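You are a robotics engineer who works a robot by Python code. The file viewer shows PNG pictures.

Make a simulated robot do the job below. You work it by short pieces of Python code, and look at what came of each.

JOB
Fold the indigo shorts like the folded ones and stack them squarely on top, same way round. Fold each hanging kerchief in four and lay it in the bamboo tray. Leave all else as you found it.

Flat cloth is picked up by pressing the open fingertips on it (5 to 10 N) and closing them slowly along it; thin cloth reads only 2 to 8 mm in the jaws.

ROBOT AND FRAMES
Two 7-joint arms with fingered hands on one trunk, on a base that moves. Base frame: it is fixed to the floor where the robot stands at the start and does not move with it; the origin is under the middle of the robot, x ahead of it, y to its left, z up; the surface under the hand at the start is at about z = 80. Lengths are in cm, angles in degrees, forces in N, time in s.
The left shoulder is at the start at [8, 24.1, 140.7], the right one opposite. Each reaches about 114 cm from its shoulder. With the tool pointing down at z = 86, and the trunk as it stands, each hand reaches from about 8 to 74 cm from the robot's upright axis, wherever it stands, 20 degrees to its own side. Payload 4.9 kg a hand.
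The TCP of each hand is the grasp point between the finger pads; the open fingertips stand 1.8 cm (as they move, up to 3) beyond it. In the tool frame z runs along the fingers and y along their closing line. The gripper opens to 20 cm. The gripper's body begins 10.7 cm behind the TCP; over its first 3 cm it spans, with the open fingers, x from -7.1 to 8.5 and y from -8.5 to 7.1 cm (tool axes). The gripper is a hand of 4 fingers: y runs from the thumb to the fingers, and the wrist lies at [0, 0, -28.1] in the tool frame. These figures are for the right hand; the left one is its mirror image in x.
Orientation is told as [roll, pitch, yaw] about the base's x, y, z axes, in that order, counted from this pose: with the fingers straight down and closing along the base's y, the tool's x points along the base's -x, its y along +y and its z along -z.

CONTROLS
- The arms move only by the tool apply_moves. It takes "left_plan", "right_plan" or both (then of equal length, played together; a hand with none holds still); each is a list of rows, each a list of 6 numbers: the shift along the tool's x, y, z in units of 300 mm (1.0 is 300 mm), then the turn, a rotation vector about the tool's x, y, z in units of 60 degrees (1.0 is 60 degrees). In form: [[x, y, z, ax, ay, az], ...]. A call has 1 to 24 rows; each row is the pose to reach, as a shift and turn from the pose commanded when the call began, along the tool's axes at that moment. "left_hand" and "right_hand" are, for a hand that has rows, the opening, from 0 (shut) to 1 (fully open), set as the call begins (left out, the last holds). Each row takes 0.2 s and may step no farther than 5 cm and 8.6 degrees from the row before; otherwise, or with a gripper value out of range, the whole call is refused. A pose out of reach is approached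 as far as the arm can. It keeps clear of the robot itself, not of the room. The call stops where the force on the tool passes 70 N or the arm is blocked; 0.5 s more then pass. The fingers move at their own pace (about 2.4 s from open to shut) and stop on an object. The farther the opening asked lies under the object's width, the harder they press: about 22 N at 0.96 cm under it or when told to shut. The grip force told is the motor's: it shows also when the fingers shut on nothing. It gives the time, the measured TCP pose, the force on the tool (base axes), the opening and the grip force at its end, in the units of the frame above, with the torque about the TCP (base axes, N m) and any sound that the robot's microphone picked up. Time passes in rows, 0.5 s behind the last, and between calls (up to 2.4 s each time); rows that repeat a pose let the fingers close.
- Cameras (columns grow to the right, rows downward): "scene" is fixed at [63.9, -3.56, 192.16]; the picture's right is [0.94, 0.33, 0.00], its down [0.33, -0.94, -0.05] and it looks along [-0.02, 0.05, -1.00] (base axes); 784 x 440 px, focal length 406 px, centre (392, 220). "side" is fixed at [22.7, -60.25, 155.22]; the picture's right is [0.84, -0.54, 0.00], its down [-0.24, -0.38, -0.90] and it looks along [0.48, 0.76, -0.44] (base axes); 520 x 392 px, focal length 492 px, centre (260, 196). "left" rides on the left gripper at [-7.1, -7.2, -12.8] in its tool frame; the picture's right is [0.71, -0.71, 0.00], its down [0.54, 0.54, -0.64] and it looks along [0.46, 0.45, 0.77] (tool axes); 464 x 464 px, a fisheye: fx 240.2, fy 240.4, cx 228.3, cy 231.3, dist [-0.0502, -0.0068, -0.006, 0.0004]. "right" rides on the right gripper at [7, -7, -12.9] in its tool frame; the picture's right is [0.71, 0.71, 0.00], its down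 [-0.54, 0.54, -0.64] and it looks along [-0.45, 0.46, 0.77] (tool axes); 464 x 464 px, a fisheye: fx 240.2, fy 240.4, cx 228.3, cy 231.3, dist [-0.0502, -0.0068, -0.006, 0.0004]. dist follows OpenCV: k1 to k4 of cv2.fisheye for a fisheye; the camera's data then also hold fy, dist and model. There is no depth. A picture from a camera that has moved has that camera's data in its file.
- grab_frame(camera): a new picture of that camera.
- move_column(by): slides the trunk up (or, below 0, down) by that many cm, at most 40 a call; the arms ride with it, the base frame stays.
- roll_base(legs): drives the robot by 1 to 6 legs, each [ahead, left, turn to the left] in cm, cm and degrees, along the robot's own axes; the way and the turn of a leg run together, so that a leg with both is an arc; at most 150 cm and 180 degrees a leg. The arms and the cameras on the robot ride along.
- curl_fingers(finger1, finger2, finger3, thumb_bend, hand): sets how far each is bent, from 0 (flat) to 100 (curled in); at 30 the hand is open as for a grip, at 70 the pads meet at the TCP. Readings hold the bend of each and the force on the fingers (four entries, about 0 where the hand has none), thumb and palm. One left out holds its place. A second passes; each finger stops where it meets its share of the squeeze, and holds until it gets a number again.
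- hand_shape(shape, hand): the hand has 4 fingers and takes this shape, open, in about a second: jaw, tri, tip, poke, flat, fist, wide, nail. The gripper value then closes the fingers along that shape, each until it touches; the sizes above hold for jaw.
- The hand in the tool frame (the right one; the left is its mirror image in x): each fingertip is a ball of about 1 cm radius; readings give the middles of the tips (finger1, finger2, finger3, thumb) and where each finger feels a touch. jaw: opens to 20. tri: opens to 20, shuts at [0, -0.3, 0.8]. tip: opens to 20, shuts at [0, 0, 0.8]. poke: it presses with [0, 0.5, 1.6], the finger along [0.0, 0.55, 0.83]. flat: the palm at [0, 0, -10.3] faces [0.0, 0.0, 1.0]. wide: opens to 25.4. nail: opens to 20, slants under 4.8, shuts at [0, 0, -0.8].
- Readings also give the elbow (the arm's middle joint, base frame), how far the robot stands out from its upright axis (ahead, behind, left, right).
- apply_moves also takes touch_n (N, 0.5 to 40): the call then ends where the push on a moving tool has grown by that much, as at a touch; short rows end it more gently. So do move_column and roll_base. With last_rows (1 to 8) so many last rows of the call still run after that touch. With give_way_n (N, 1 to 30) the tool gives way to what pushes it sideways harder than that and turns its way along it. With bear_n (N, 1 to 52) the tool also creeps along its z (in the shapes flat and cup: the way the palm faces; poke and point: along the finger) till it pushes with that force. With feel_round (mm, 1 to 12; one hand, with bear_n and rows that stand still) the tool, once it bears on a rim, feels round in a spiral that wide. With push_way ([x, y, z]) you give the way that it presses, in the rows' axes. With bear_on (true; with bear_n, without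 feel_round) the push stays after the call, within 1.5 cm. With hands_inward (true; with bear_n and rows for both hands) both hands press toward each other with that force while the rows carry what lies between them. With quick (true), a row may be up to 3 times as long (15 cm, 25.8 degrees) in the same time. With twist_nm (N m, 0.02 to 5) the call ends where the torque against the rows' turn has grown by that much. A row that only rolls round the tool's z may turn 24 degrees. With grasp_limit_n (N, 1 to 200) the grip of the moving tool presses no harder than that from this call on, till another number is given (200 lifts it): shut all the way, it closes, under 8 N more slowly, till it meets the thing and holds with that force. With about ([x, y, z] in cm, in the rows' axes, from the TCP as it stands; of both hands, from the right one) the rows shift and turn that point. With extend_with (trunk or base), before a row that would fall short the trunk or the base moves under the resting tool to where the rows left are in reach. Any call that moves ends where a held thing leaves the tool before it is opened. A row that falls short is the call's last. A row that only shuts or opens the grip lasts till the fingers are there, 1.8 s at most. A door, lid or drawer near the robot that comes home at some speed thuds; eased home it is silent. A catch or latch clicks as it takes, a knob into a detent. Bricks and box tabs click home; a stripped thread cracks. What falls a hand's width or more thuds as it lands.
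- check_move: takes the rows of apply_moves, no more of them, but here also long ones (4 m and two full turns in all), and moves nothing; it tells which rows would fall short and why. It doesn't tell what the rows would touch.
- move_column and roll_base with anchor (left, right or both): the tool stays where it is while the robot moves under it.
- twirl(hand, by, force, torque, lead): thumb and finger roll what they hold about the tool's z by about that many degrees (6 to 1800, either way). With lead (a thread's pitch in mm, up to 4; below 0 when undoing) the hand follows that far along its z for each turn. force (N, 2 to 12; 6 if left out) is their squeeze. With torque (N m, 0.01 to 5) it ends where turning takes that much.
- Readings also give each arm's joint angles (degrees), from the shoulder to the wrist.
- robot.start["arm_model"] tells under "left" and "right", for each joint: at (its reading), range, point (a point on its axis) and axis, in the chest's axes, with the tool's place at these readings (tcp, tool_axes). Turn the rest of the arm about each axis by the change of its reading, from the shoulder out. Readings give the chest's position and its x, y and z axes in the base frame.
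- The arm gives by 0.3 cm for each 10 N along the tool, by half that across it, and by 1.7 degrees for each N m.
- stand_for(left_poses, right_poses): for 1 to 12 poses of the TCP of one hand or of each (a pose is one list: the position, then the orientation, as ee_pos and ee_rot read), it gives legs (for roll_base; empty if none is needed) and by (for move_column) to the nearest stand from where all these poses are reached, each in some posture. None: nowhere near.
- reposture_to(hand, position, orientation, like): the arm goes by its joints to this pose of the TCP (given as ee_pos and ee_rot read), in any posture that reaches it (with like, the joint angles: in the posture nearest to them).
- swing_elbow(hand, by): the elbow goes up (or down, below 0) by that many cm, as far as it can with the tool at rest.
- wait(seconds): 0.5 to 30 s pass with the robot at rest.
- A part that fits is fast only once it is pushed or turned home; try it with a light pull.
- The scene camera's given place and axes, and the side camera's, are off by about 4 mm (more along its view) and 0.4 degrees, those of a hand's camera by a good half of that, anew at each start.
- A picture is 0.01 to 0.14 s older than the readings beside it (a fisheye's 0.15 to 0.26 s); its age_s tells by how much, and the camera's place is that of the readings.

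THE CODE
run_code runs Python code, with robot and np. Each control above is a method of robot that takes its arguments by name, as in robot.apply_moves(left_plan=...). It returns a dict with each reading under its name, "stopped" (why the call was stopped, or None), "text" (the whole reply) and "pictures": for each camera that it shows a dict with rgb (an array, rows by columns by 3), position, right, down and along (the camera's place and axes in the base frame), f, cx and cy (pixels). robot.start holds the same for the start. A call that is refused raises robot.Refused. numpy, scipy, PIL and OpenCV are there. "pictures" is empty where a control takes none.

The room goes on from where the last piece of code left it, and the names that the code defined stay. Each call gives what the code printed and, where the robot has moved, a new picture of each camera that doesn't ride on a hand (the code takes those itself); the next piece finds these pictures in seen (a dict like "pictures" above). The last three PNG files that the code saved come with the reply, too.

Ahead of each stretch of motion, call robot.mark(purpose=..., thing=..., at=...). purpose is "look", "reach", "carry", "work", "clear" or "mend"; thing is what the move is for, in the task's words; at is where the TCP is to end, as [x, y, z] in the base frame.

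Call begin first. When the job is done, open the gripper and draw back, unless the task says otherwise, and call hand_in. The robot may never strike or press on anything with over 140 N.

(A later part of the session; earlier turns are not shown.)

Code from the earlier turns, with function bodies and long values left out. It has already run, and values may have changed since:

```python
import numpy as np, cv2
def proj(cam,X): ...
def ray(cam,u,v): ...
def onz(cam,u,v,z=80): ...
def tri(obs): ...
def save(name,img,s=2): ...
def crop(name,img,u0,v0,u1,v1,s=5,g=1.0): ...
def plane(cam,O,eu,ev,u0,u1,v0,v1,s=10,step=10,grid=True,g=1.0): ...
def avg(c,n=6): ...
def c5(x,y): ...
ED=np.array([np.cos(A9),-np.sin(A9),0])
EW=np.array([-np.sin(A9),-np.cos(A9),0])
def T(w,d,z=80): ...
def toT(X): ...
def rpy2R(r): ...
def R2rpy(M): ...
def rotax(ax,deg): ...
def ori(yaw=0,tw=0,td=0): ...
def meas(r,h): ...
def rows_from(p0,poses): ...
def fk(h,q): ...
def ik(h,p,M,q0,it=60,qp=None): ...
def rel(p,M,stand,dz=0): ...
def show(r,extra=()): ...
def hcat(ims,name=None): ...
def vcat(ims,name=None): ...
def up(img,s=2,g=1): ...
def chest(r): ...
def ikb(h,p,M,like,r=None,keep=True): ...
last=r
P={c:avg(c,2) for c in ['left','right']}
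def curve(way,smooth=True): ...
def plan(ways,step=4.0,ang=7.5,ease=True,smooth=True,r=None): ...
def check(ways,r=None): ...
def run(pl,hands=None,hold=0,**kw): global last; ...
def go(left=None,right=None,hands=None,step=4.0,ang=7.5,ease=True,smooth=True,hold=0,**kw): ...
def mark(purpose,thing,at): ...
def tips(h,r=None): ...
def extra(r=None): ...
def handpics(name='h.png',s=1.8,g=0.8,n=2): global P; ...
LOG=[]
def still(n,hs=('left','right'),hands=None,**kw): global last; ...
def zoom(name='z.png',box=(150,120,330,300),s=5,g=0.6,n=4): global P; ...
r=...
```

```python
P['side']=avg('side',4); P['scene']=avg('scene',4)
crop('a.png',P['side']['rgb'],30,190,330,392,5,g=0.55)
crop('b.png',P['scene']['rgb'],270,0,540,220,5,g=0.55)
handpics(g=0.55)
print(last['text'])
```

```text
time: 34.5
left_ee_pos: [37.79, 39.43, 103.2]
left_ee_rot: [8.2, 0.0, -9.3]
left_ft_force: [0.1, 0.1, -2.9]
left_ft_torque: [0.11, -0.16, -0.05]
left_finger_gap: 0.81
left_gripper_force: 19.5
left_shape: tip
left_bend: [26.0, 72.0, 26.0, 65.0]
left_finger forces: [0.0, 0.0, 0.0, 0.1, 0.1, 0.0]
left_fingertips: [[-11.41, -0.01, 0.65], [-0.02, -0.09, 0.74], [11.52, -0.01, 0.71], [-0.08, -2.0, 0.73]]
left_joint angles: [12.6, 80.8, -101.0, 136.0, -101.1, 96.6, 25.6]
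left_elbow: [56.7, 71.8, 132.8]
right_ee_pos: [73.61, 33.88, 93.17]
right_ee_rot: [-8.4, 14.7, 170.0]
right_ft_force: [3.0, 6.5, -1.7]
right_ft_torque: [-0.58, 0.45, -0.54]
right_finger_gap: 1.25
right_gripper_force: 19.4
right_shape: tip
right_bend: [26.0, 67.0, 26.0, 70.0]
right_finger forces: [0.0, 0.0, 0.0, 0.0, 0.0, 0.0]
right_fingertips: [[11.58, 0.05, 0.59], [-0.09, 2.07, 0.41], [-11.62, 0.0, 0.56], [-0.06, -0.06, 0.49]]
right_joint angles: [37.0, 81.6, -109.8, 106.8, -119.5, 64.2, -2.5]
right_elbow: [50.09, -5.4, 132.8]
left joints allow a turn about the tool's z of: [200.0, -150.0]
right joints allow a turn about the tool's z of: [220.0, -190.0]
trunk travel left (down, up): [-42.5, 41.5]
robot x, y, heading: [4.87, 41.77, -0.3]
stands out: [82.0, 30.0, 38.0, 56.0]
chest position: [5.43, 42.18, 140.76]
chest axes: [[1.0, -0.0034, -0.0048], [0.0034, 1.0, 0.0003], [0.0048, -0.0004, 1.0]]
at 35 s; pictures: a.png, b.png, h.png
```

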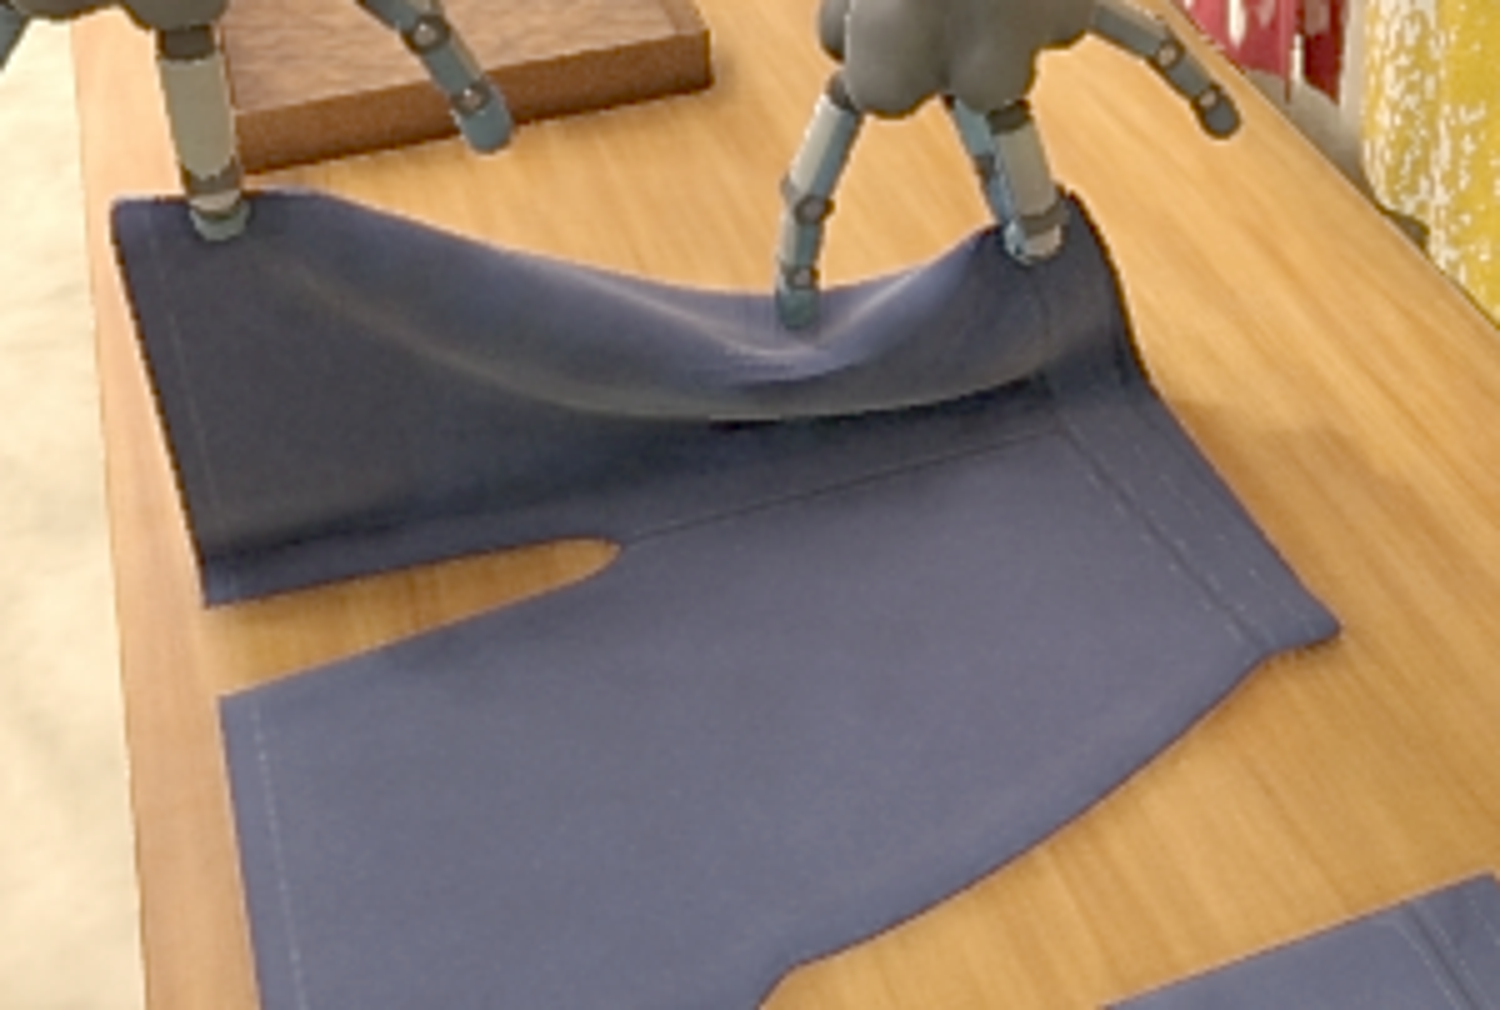

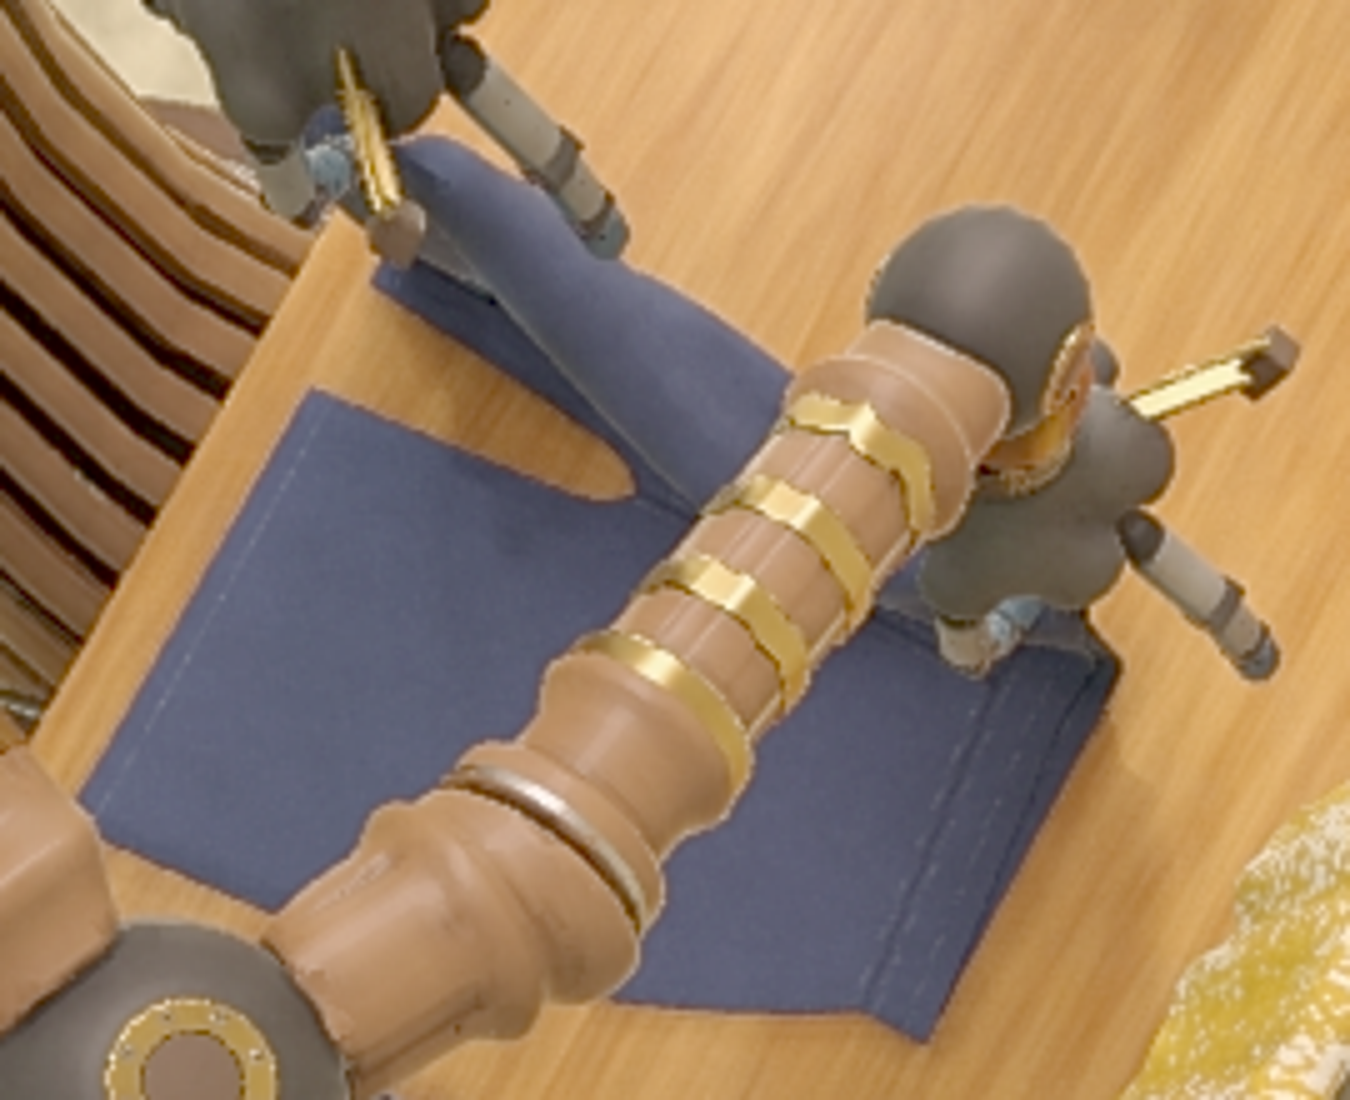

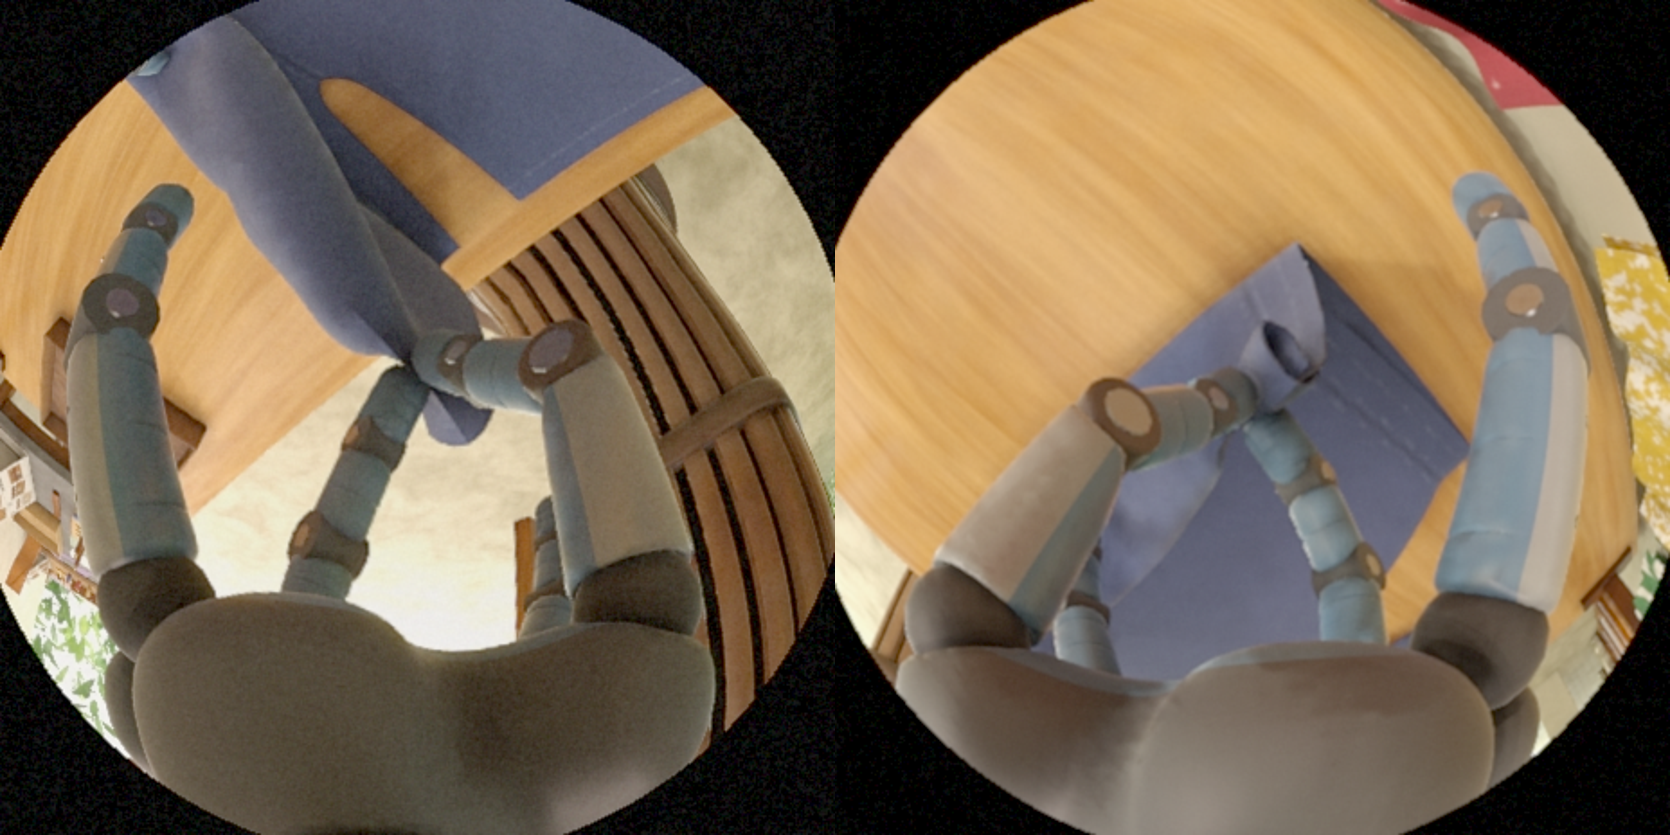

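```python
r=go(left=[(T(-32,31.2,99),ori(0,20)),(T(-23.5,31.6,91),ori(0,30)),(T(-19.5,31.8,86),ori(0,32))],
     right=[(T(-37.5,69.5,91.5),ori(180,20,-10)),(T(-33,71.2,88),ori(180,30,-4)),(T(-31,71.6,85.5),ori(180,32,0))],step=3.0)
show(r,['fingertips']); print(extra())
def look(g=0.55):
    for c in ['side','scene']: P[c]=avg(c,3)
    crop('a.png',P['side']['rgb'],30,170,360,392,4,g=g)
    s,c=P['side'],P['scene']
    handpics(g=g); P['side']=s; P['scene']=c
look()
plane(P['scene'],[0,0,81],EW,ED,-60,30,20,90,s=14,step=5,g=0.55).save('b.png')
```

```text
t 38.8 stopped None
  left [-19.62  31.8   85.83] rot [32.1, -0.2, -9.0] F [1.3, 1.1, -1.9] gap 0.78 grip 20.2
       fingertips [[-11.41, -0.01, 0.65], [-0.02, -0.09, 0.74], [11.52, -0.01, 0.71], [-0.08, -2.0, 0.73]]
  right [-31.03  71.72  85.51] rot [-32.0, 0.0, 171.1] F [0.2, 6.5, -3.1] gap 1.27 grip 20.1
       fingertips [[11.58, 0.05, 0.59], [-0.09, 2.07, 0.41], [-11.62, 0.0, 0.56], [-0.06, -0.06, 0.49]]
["left joints allow a turn about the tool's z of: [180.0, -160.0]", "right joints allow a turn about the tool's z of: [270.0, -110.0]"]
at 39 s; pictures: scene, side, a.png, h.png, b.png
```

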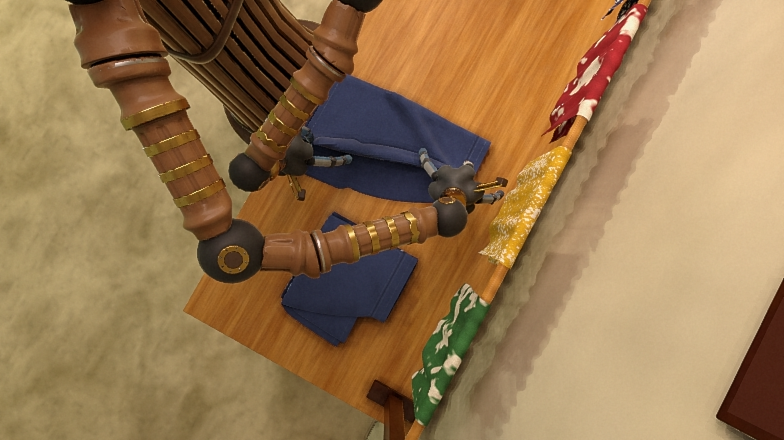

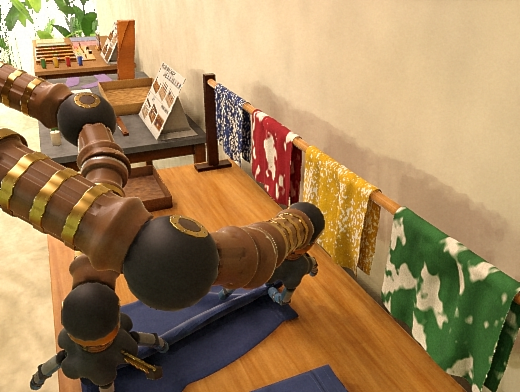

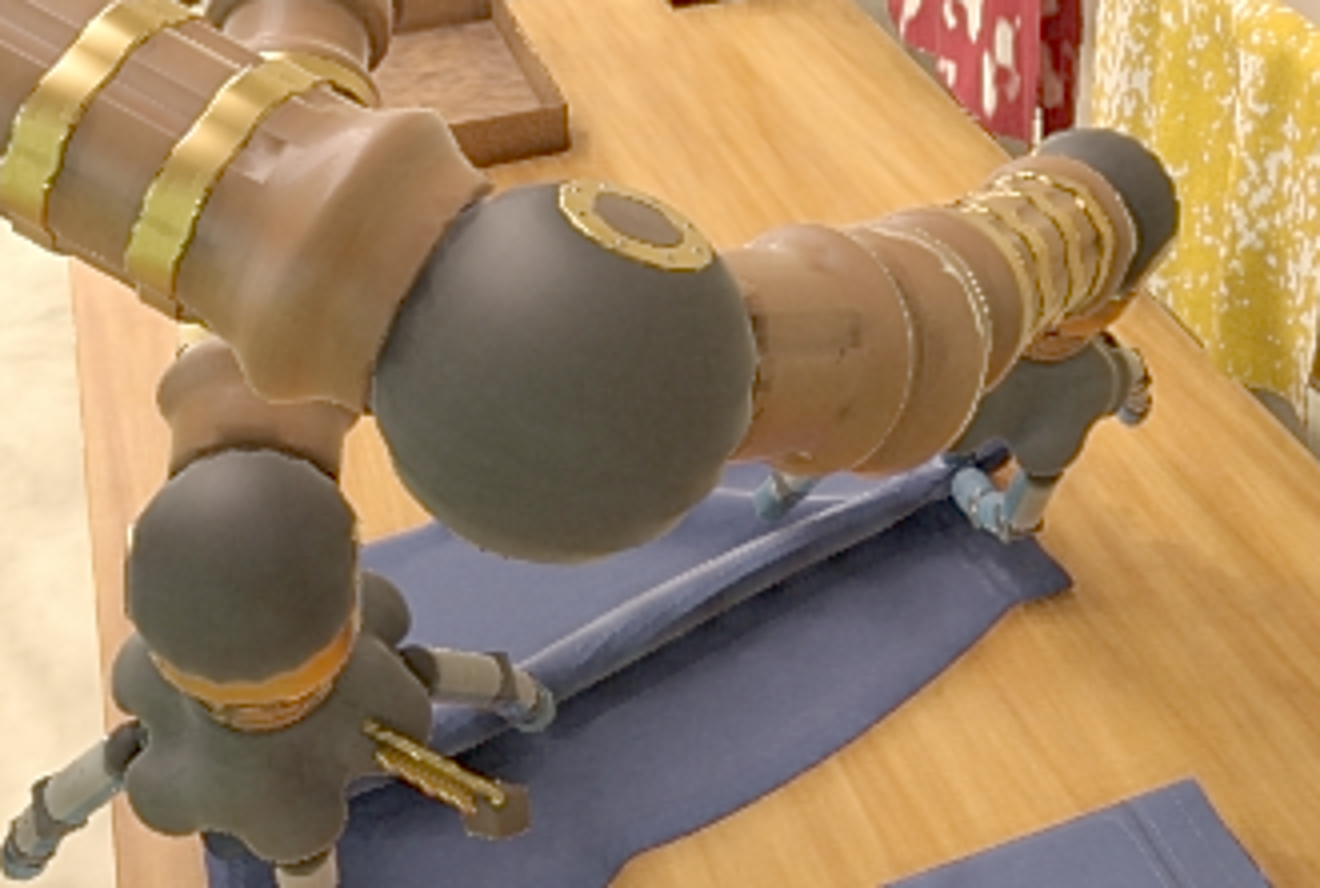

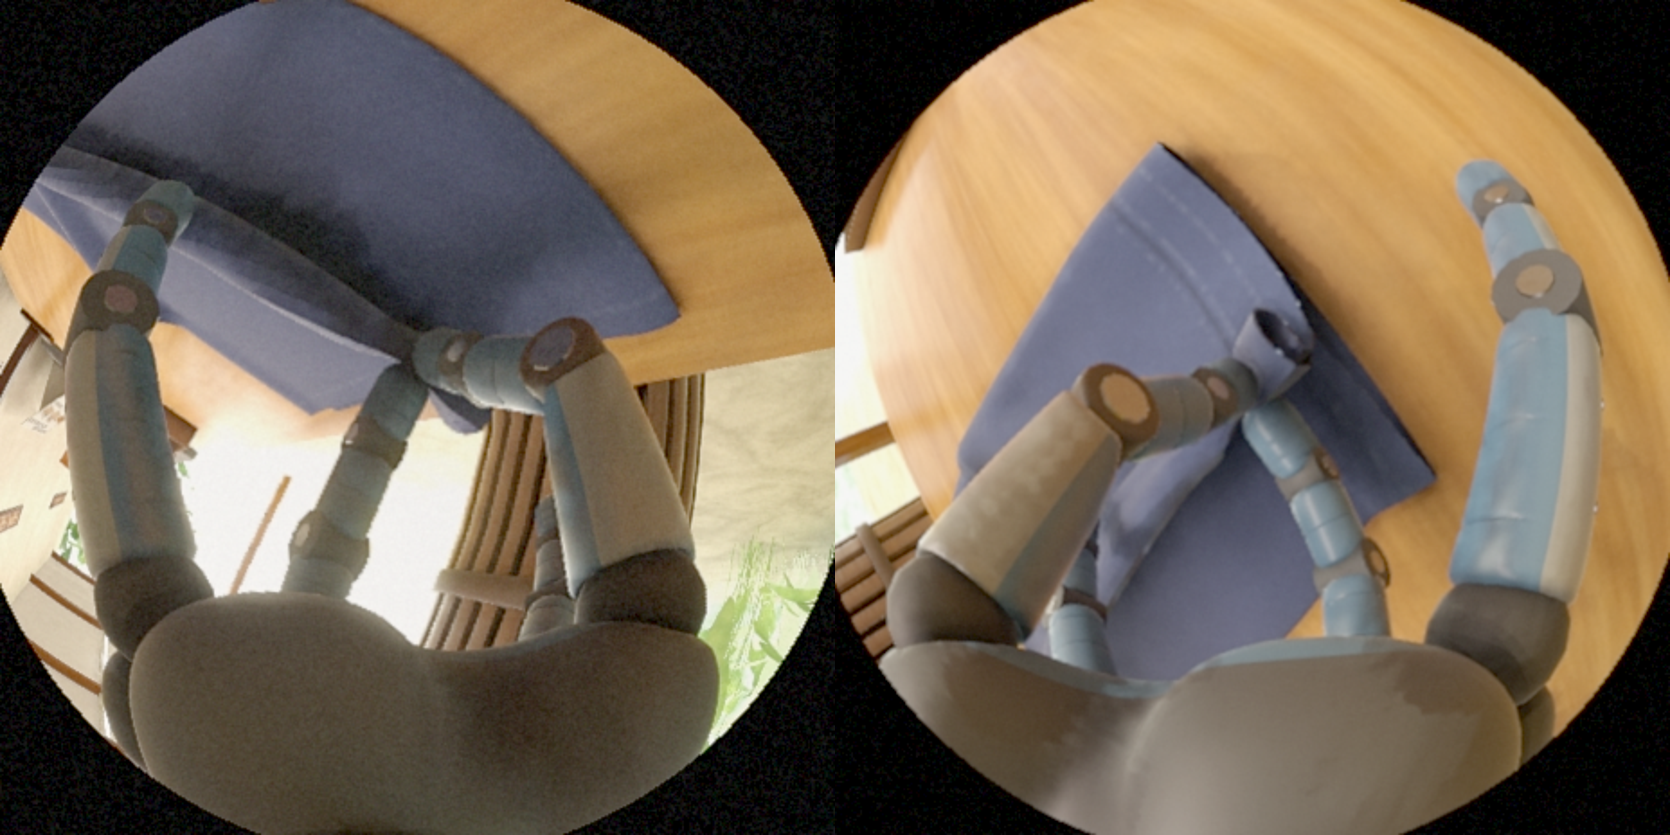

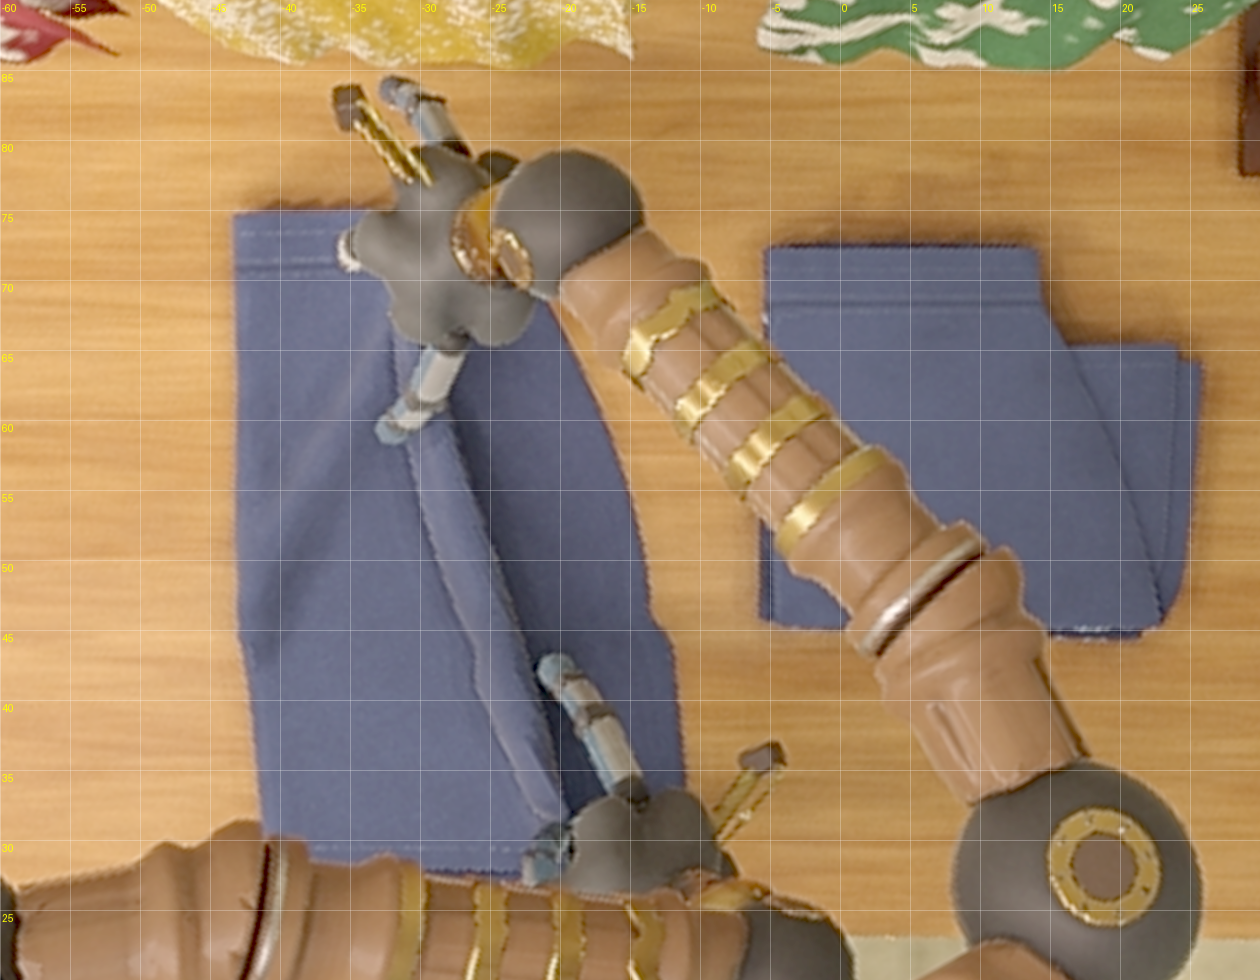

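```python
r=go(left=[(T(-17.3,31.7,84.1),ori(0,32))],right=[(T(-28.7,71.4,84.1),ori(180,32))],step=1.2)
show(r)
r=still(2,hands=dict(left=0.1,right=0.1))
show(r,['fingertips']); print(extra())
look()
plane(P['scene'],[0,0,81],EW,ED,-60,30,20,90,s=14,step=5,g=0.55).save('b.png')
```

```text
t 40.2 stopped None
  left [-17.34  31.65  84.11] rot [32.2, 0.4, -8.9] F [0.7, 1.1, -1.2] gap 0.78 grip 20.0
  right [-28.75  71.42  84.11] rot [-32.1, 0.1, 171.1] F [1.8, 6.6, -2.8] gap 1.27 grip 20.4
t 41.8 stopped None
  left [-17.32  31.64  84.13] rot [32.1, 0.4, -8.9] F [0.0, 0.9, -1.1] gap 2.0 grip 0.0
       fingertips [[-14.49, -0.03, -1.25], [-0.03, 2.02, 0.77], [14.23, 0.0, -1.11], [0.0, -2.07, 0.8]]
  right [-28.68  71.41  84.1 ] rot [-32.0, 0.1, 171.0] F [2.9, 6.8, -2.4] gap 2.05 grip 0.0
       fingertips [[14.61, 0.04, -1.24], [0.02, 1.97, 0.78], [-14.57, -0.03, -1.34], [0.04, -2.03, 0.79]]
["left joints allow a turn about the tool's z of: [180.0, -160.0]", "right joints allow a turn about the tool's z of: [270.0, -100.0]"]
at 42 s; pictures: scene, side, a.png, h.png, b.png
```

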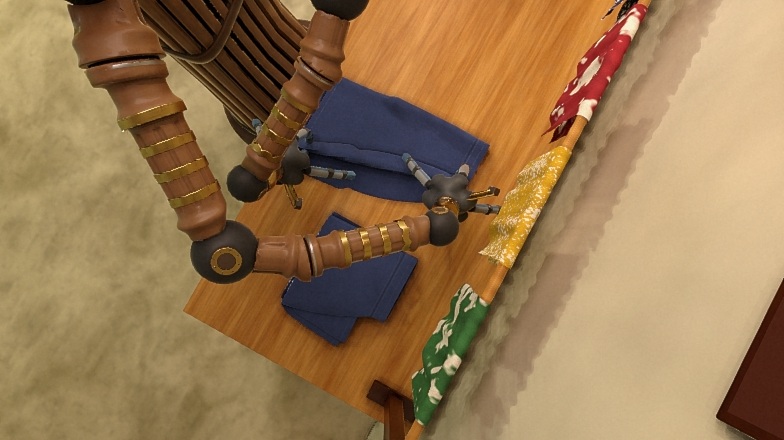

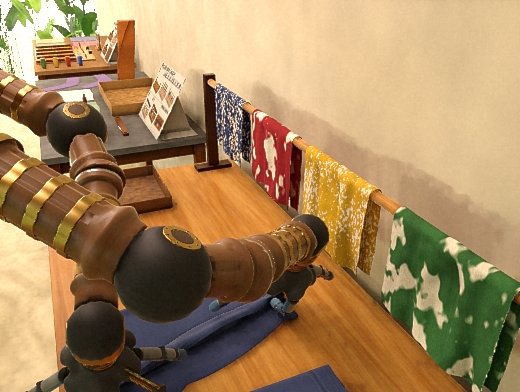

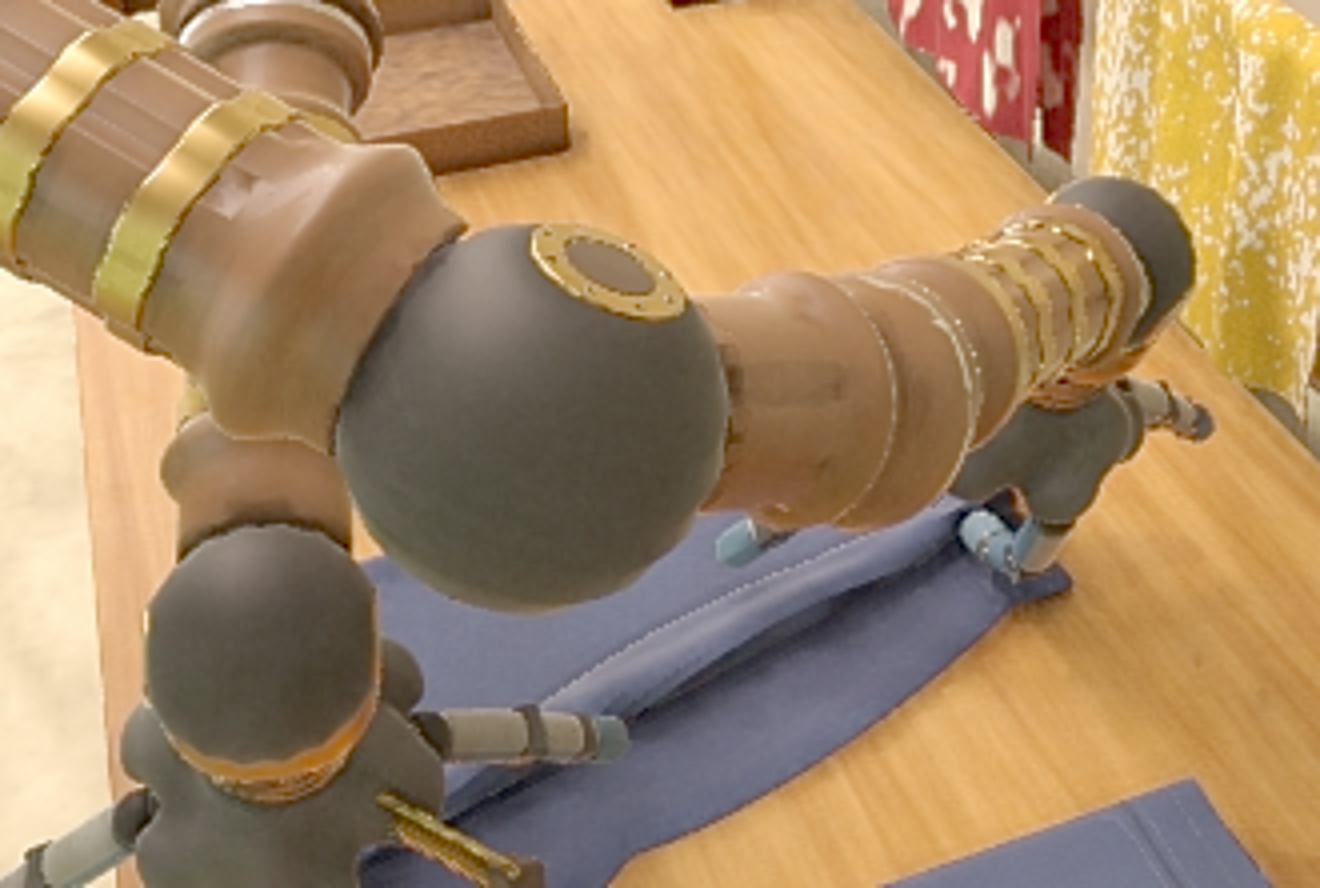

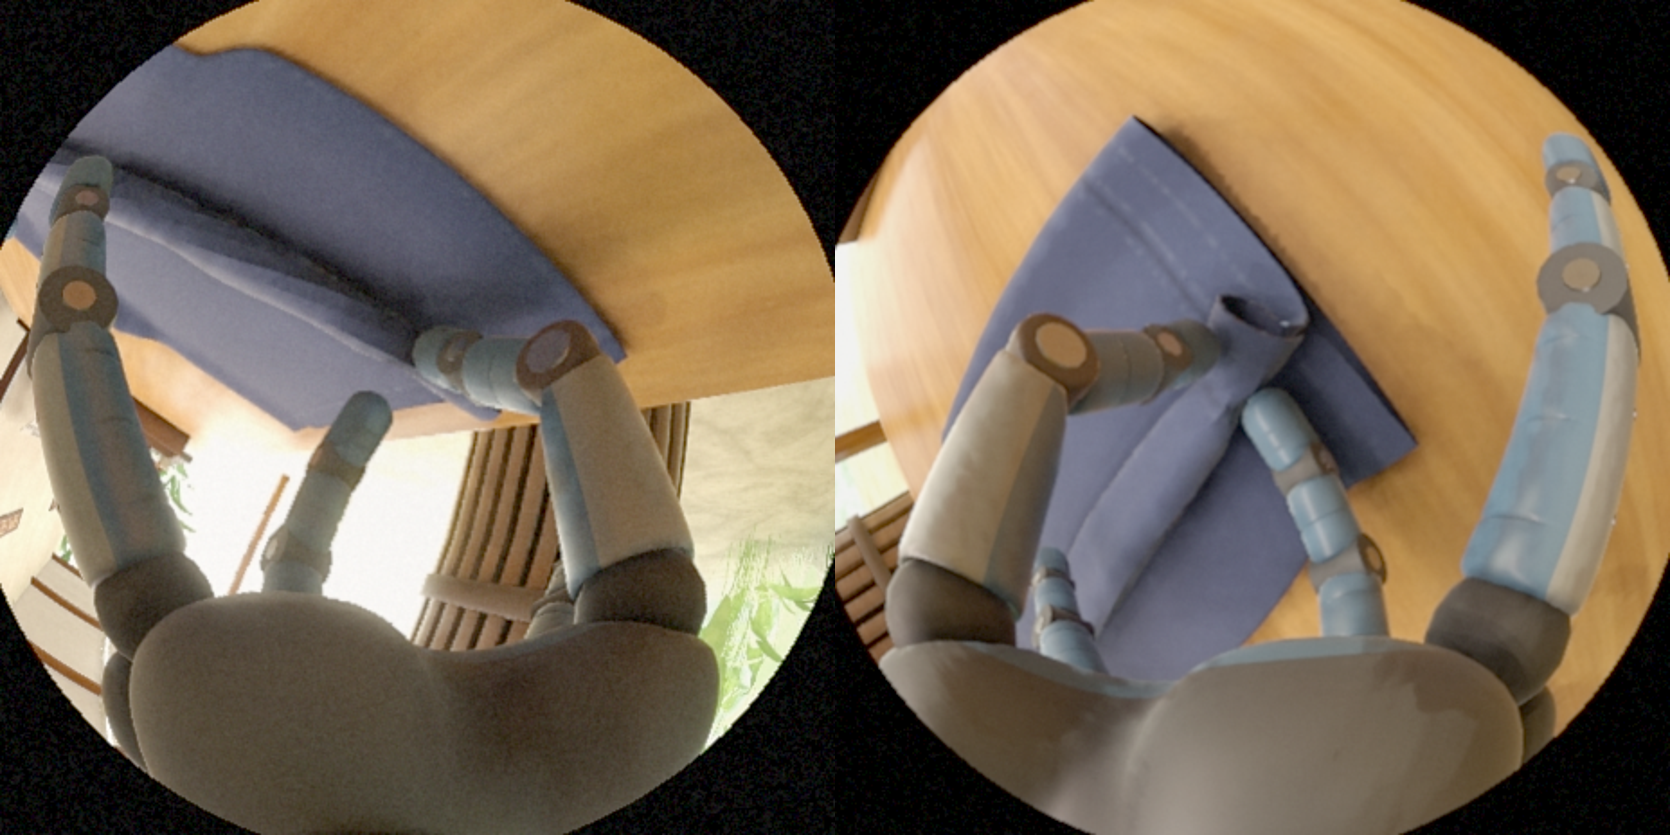

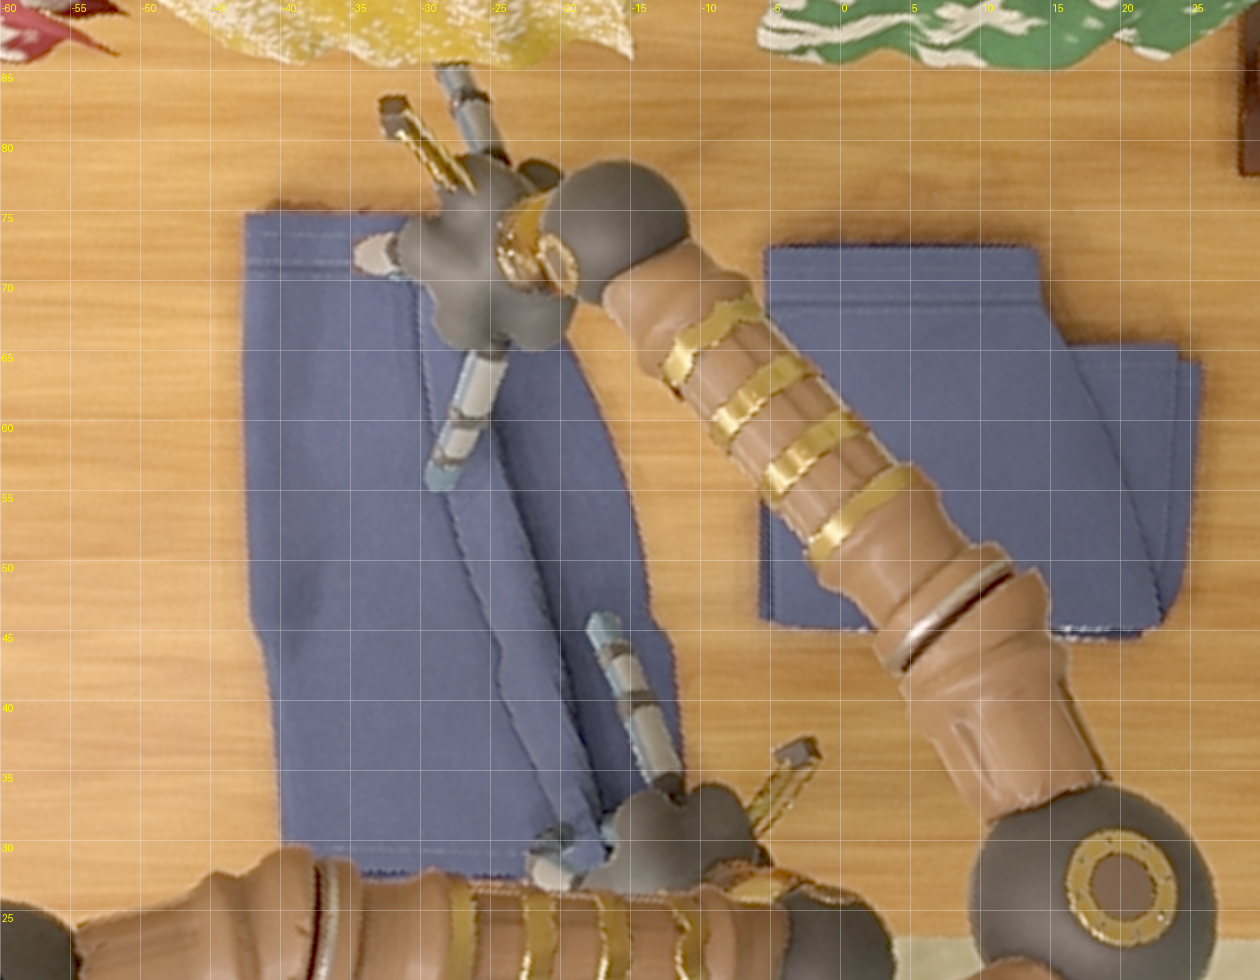

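```python
Mr=ori(170,-10,-10.5); Ml=ori(0,-10,0)
for nm,M,pts in (('r',Mr,[[0,-3.5,.8],[0,3.5,.8],[-14.6,0,-1.3],[14.6,0,-1.3]]),('l',Ml,[[0,3.5,.8],[0,-3.5,.8],[-14.6,0,-1.3],[14.6,0,-1.3]])):
    print(nm,[toT(M@np.array(p)) for p in pts])
```

```text
r [array([-3.27,  0.8 , -1.26]), array([ 3.54, -0.51, -0.29]), array([ -2.49, -14.33,  -1.79]), array([ 2.04, 13.86,  4.3 ])]
l [array([-3.31, -0.  , -1.4 ]), array([ 3.59, -0.  , -0.18]), array([-0.23, 14.6 ,  1.28]), array([ -0.23, -14.6 ,   1.28])]
at 42 s; pictures: none, as the robot has not moved
```

```python
Mr=ori(170,-10,-8.3)
mark('work','indigo shorts',T(-18,71,86))
r=go(left=[(T(-19.3,31.7,84.6),ori(0,8)),(T(-19.3,31.7,83.8),Ml)],right=[(T(-29.8,71,84.6),ori(175,8,-4)),(T(-29.8,70.8,83.7),Mr)],hands=dict(left=0.25,right=0.25),ang=8,ease=False)
show(r); print(tips('left'),tips('right'))
r=go(left=[(T(-15,31.7,83.8),Ml),(T(-11,31.7,83.9),Ml),(T(-8,31.7,85.5),Ml)],right=[(T(-25.5,70.8,83.7),Mr),(T(-21,70.8,83.8),Mr),(T(-17,70.8,85.4),Mr)],step=1.6)
show(r)
look()
plane(P['scene'],[0,0,81],EW,ED,-60,30,20,90,s=14,step=5,g=0.55).save('b.png')
```

```text
t 43.6 stopped None
  left [-19.3   31.71  83.75] rot [-9.7, -0.1, -9.3] F [0.5, -0.7, -0.8] gap 4.94 grip 0.0
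  right [-29.8   70.8   83.71] rot [8.3, 10.0, 161.6] F [3.4, 6.5, -0.7] gap 5.02 grip 0.0
[[-19.4   46.2   85.01]
 [-22.66  31.72  82.31]
 [-19.56  17.48  84.82]
 [-15.73  31.68  83.57]] [[-27.62  84.81  87.46]
 [-26.25  70.23  83.56]
 [-32.38  56.51  82.6 ]
 [-33.05  71.61  82.42]]
t 46.1 stopped None
  left [-8.08 31.83 85.52] rot [-10.0, -0.3, -8.8] F [0.6, 0.5, -0.9] gap 4.94 grip 0.0
  right [-17.05  70.84  85.41] rot [8.6, 9.6, 161.7] F [2.9, 7.0, -1.9] gap 5.02 grip 0.0
at 46 s; pictures: scene, side, a.png, h.png, b.png
```

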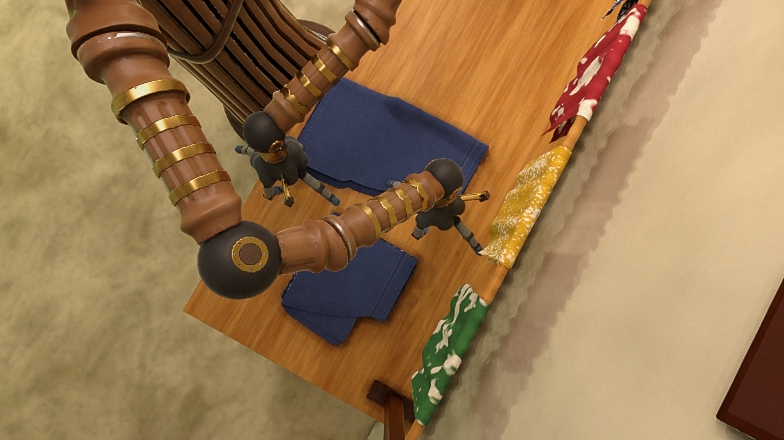

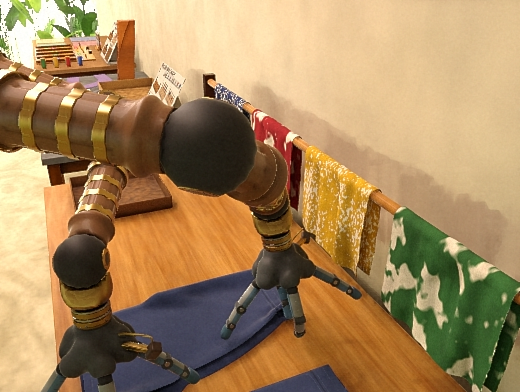

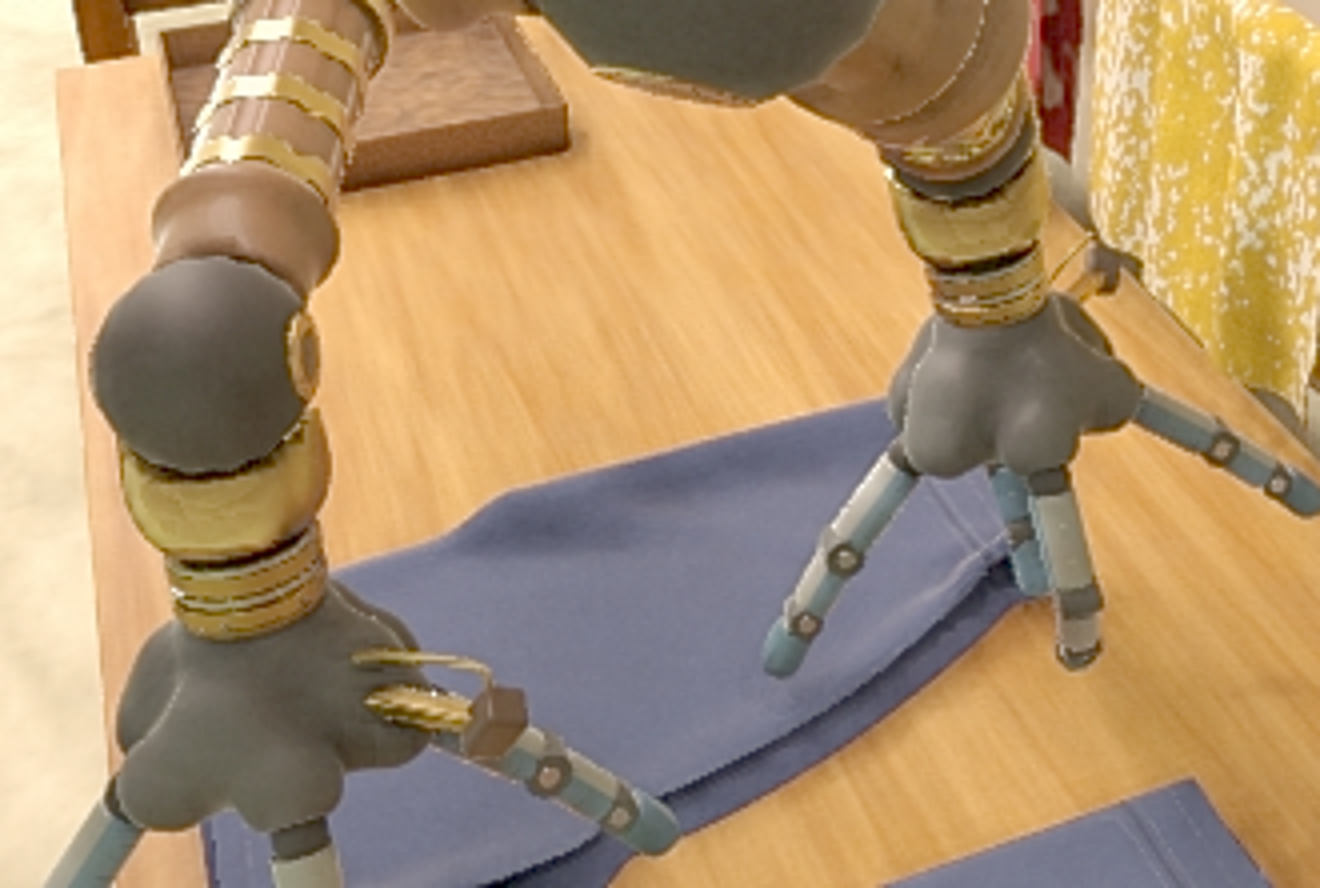

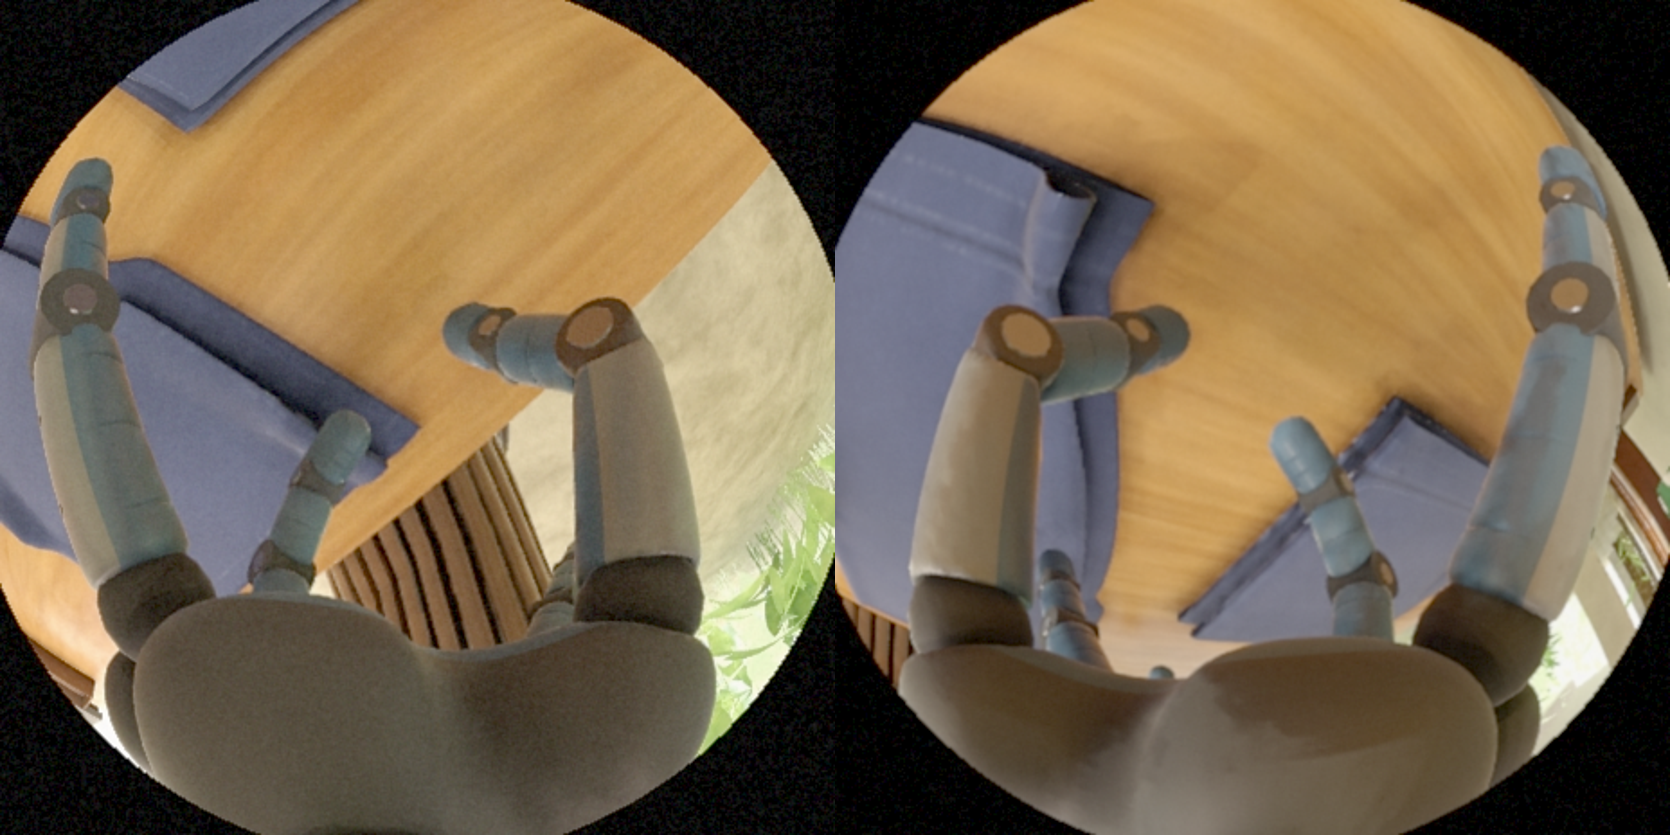

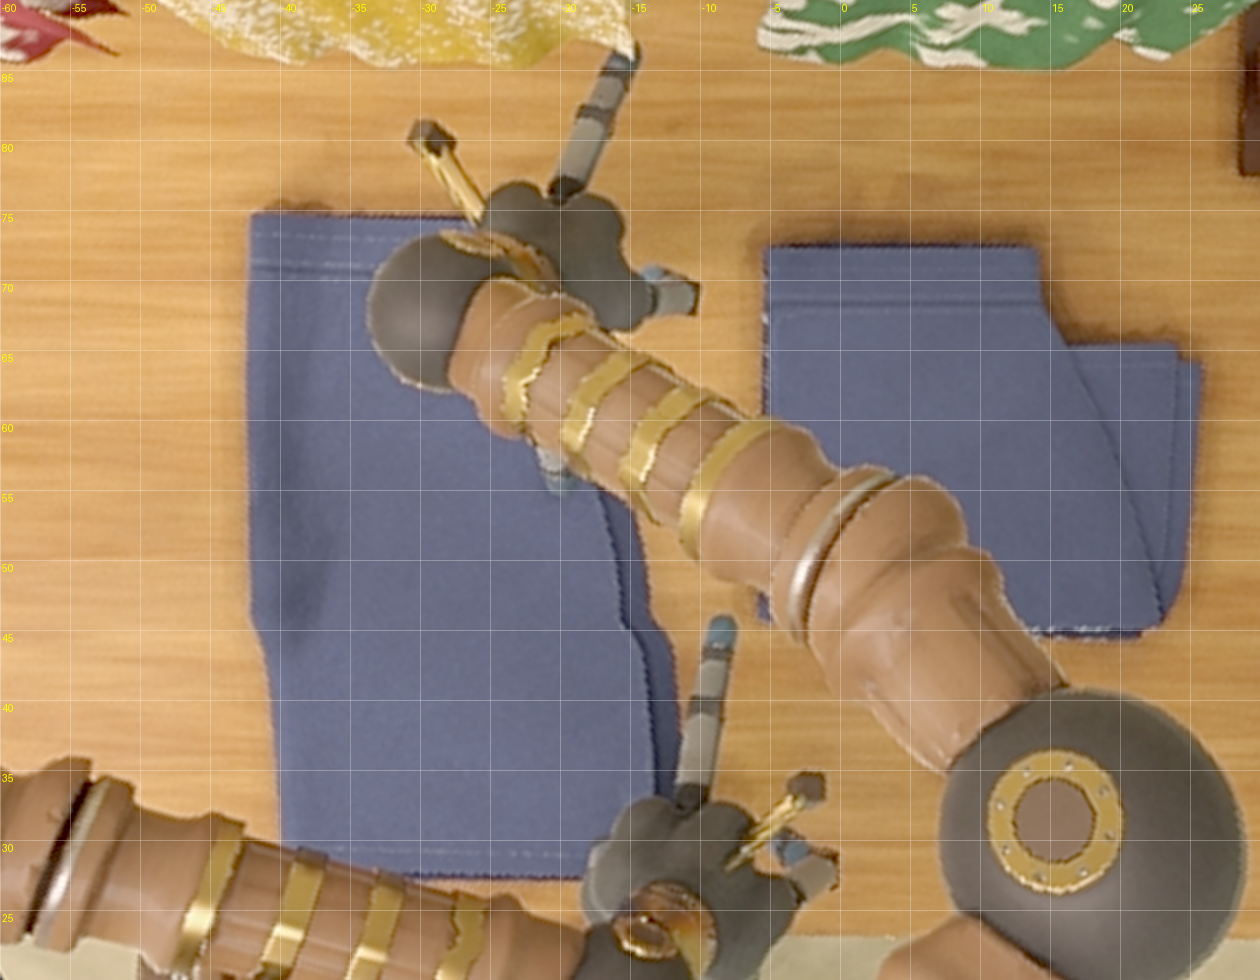

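```python
P['right']=avg('right',8); P['left']=avg('left',8)
hcat([up(P['right']['rgb'][60:220,40:200],5,0.6),up(P['right']['rgb'][210:370,210:370],5,0.6)],'a.png')
hcat([plane(P['right'],[0,0,81],EW,ED,-40,-10,45,80,s=22,step=5,g=0.6),plane(P['left'],[0,0,81],EW,ED,-30,5,22,57,s=22,step=5,g=0.6)],'b.png')
crop('c.png',P['left']['rgb'],50,0,210,90,8,g=0.6)
```

```text
at 46 s; pictures: a.png, b.png, c.png
```

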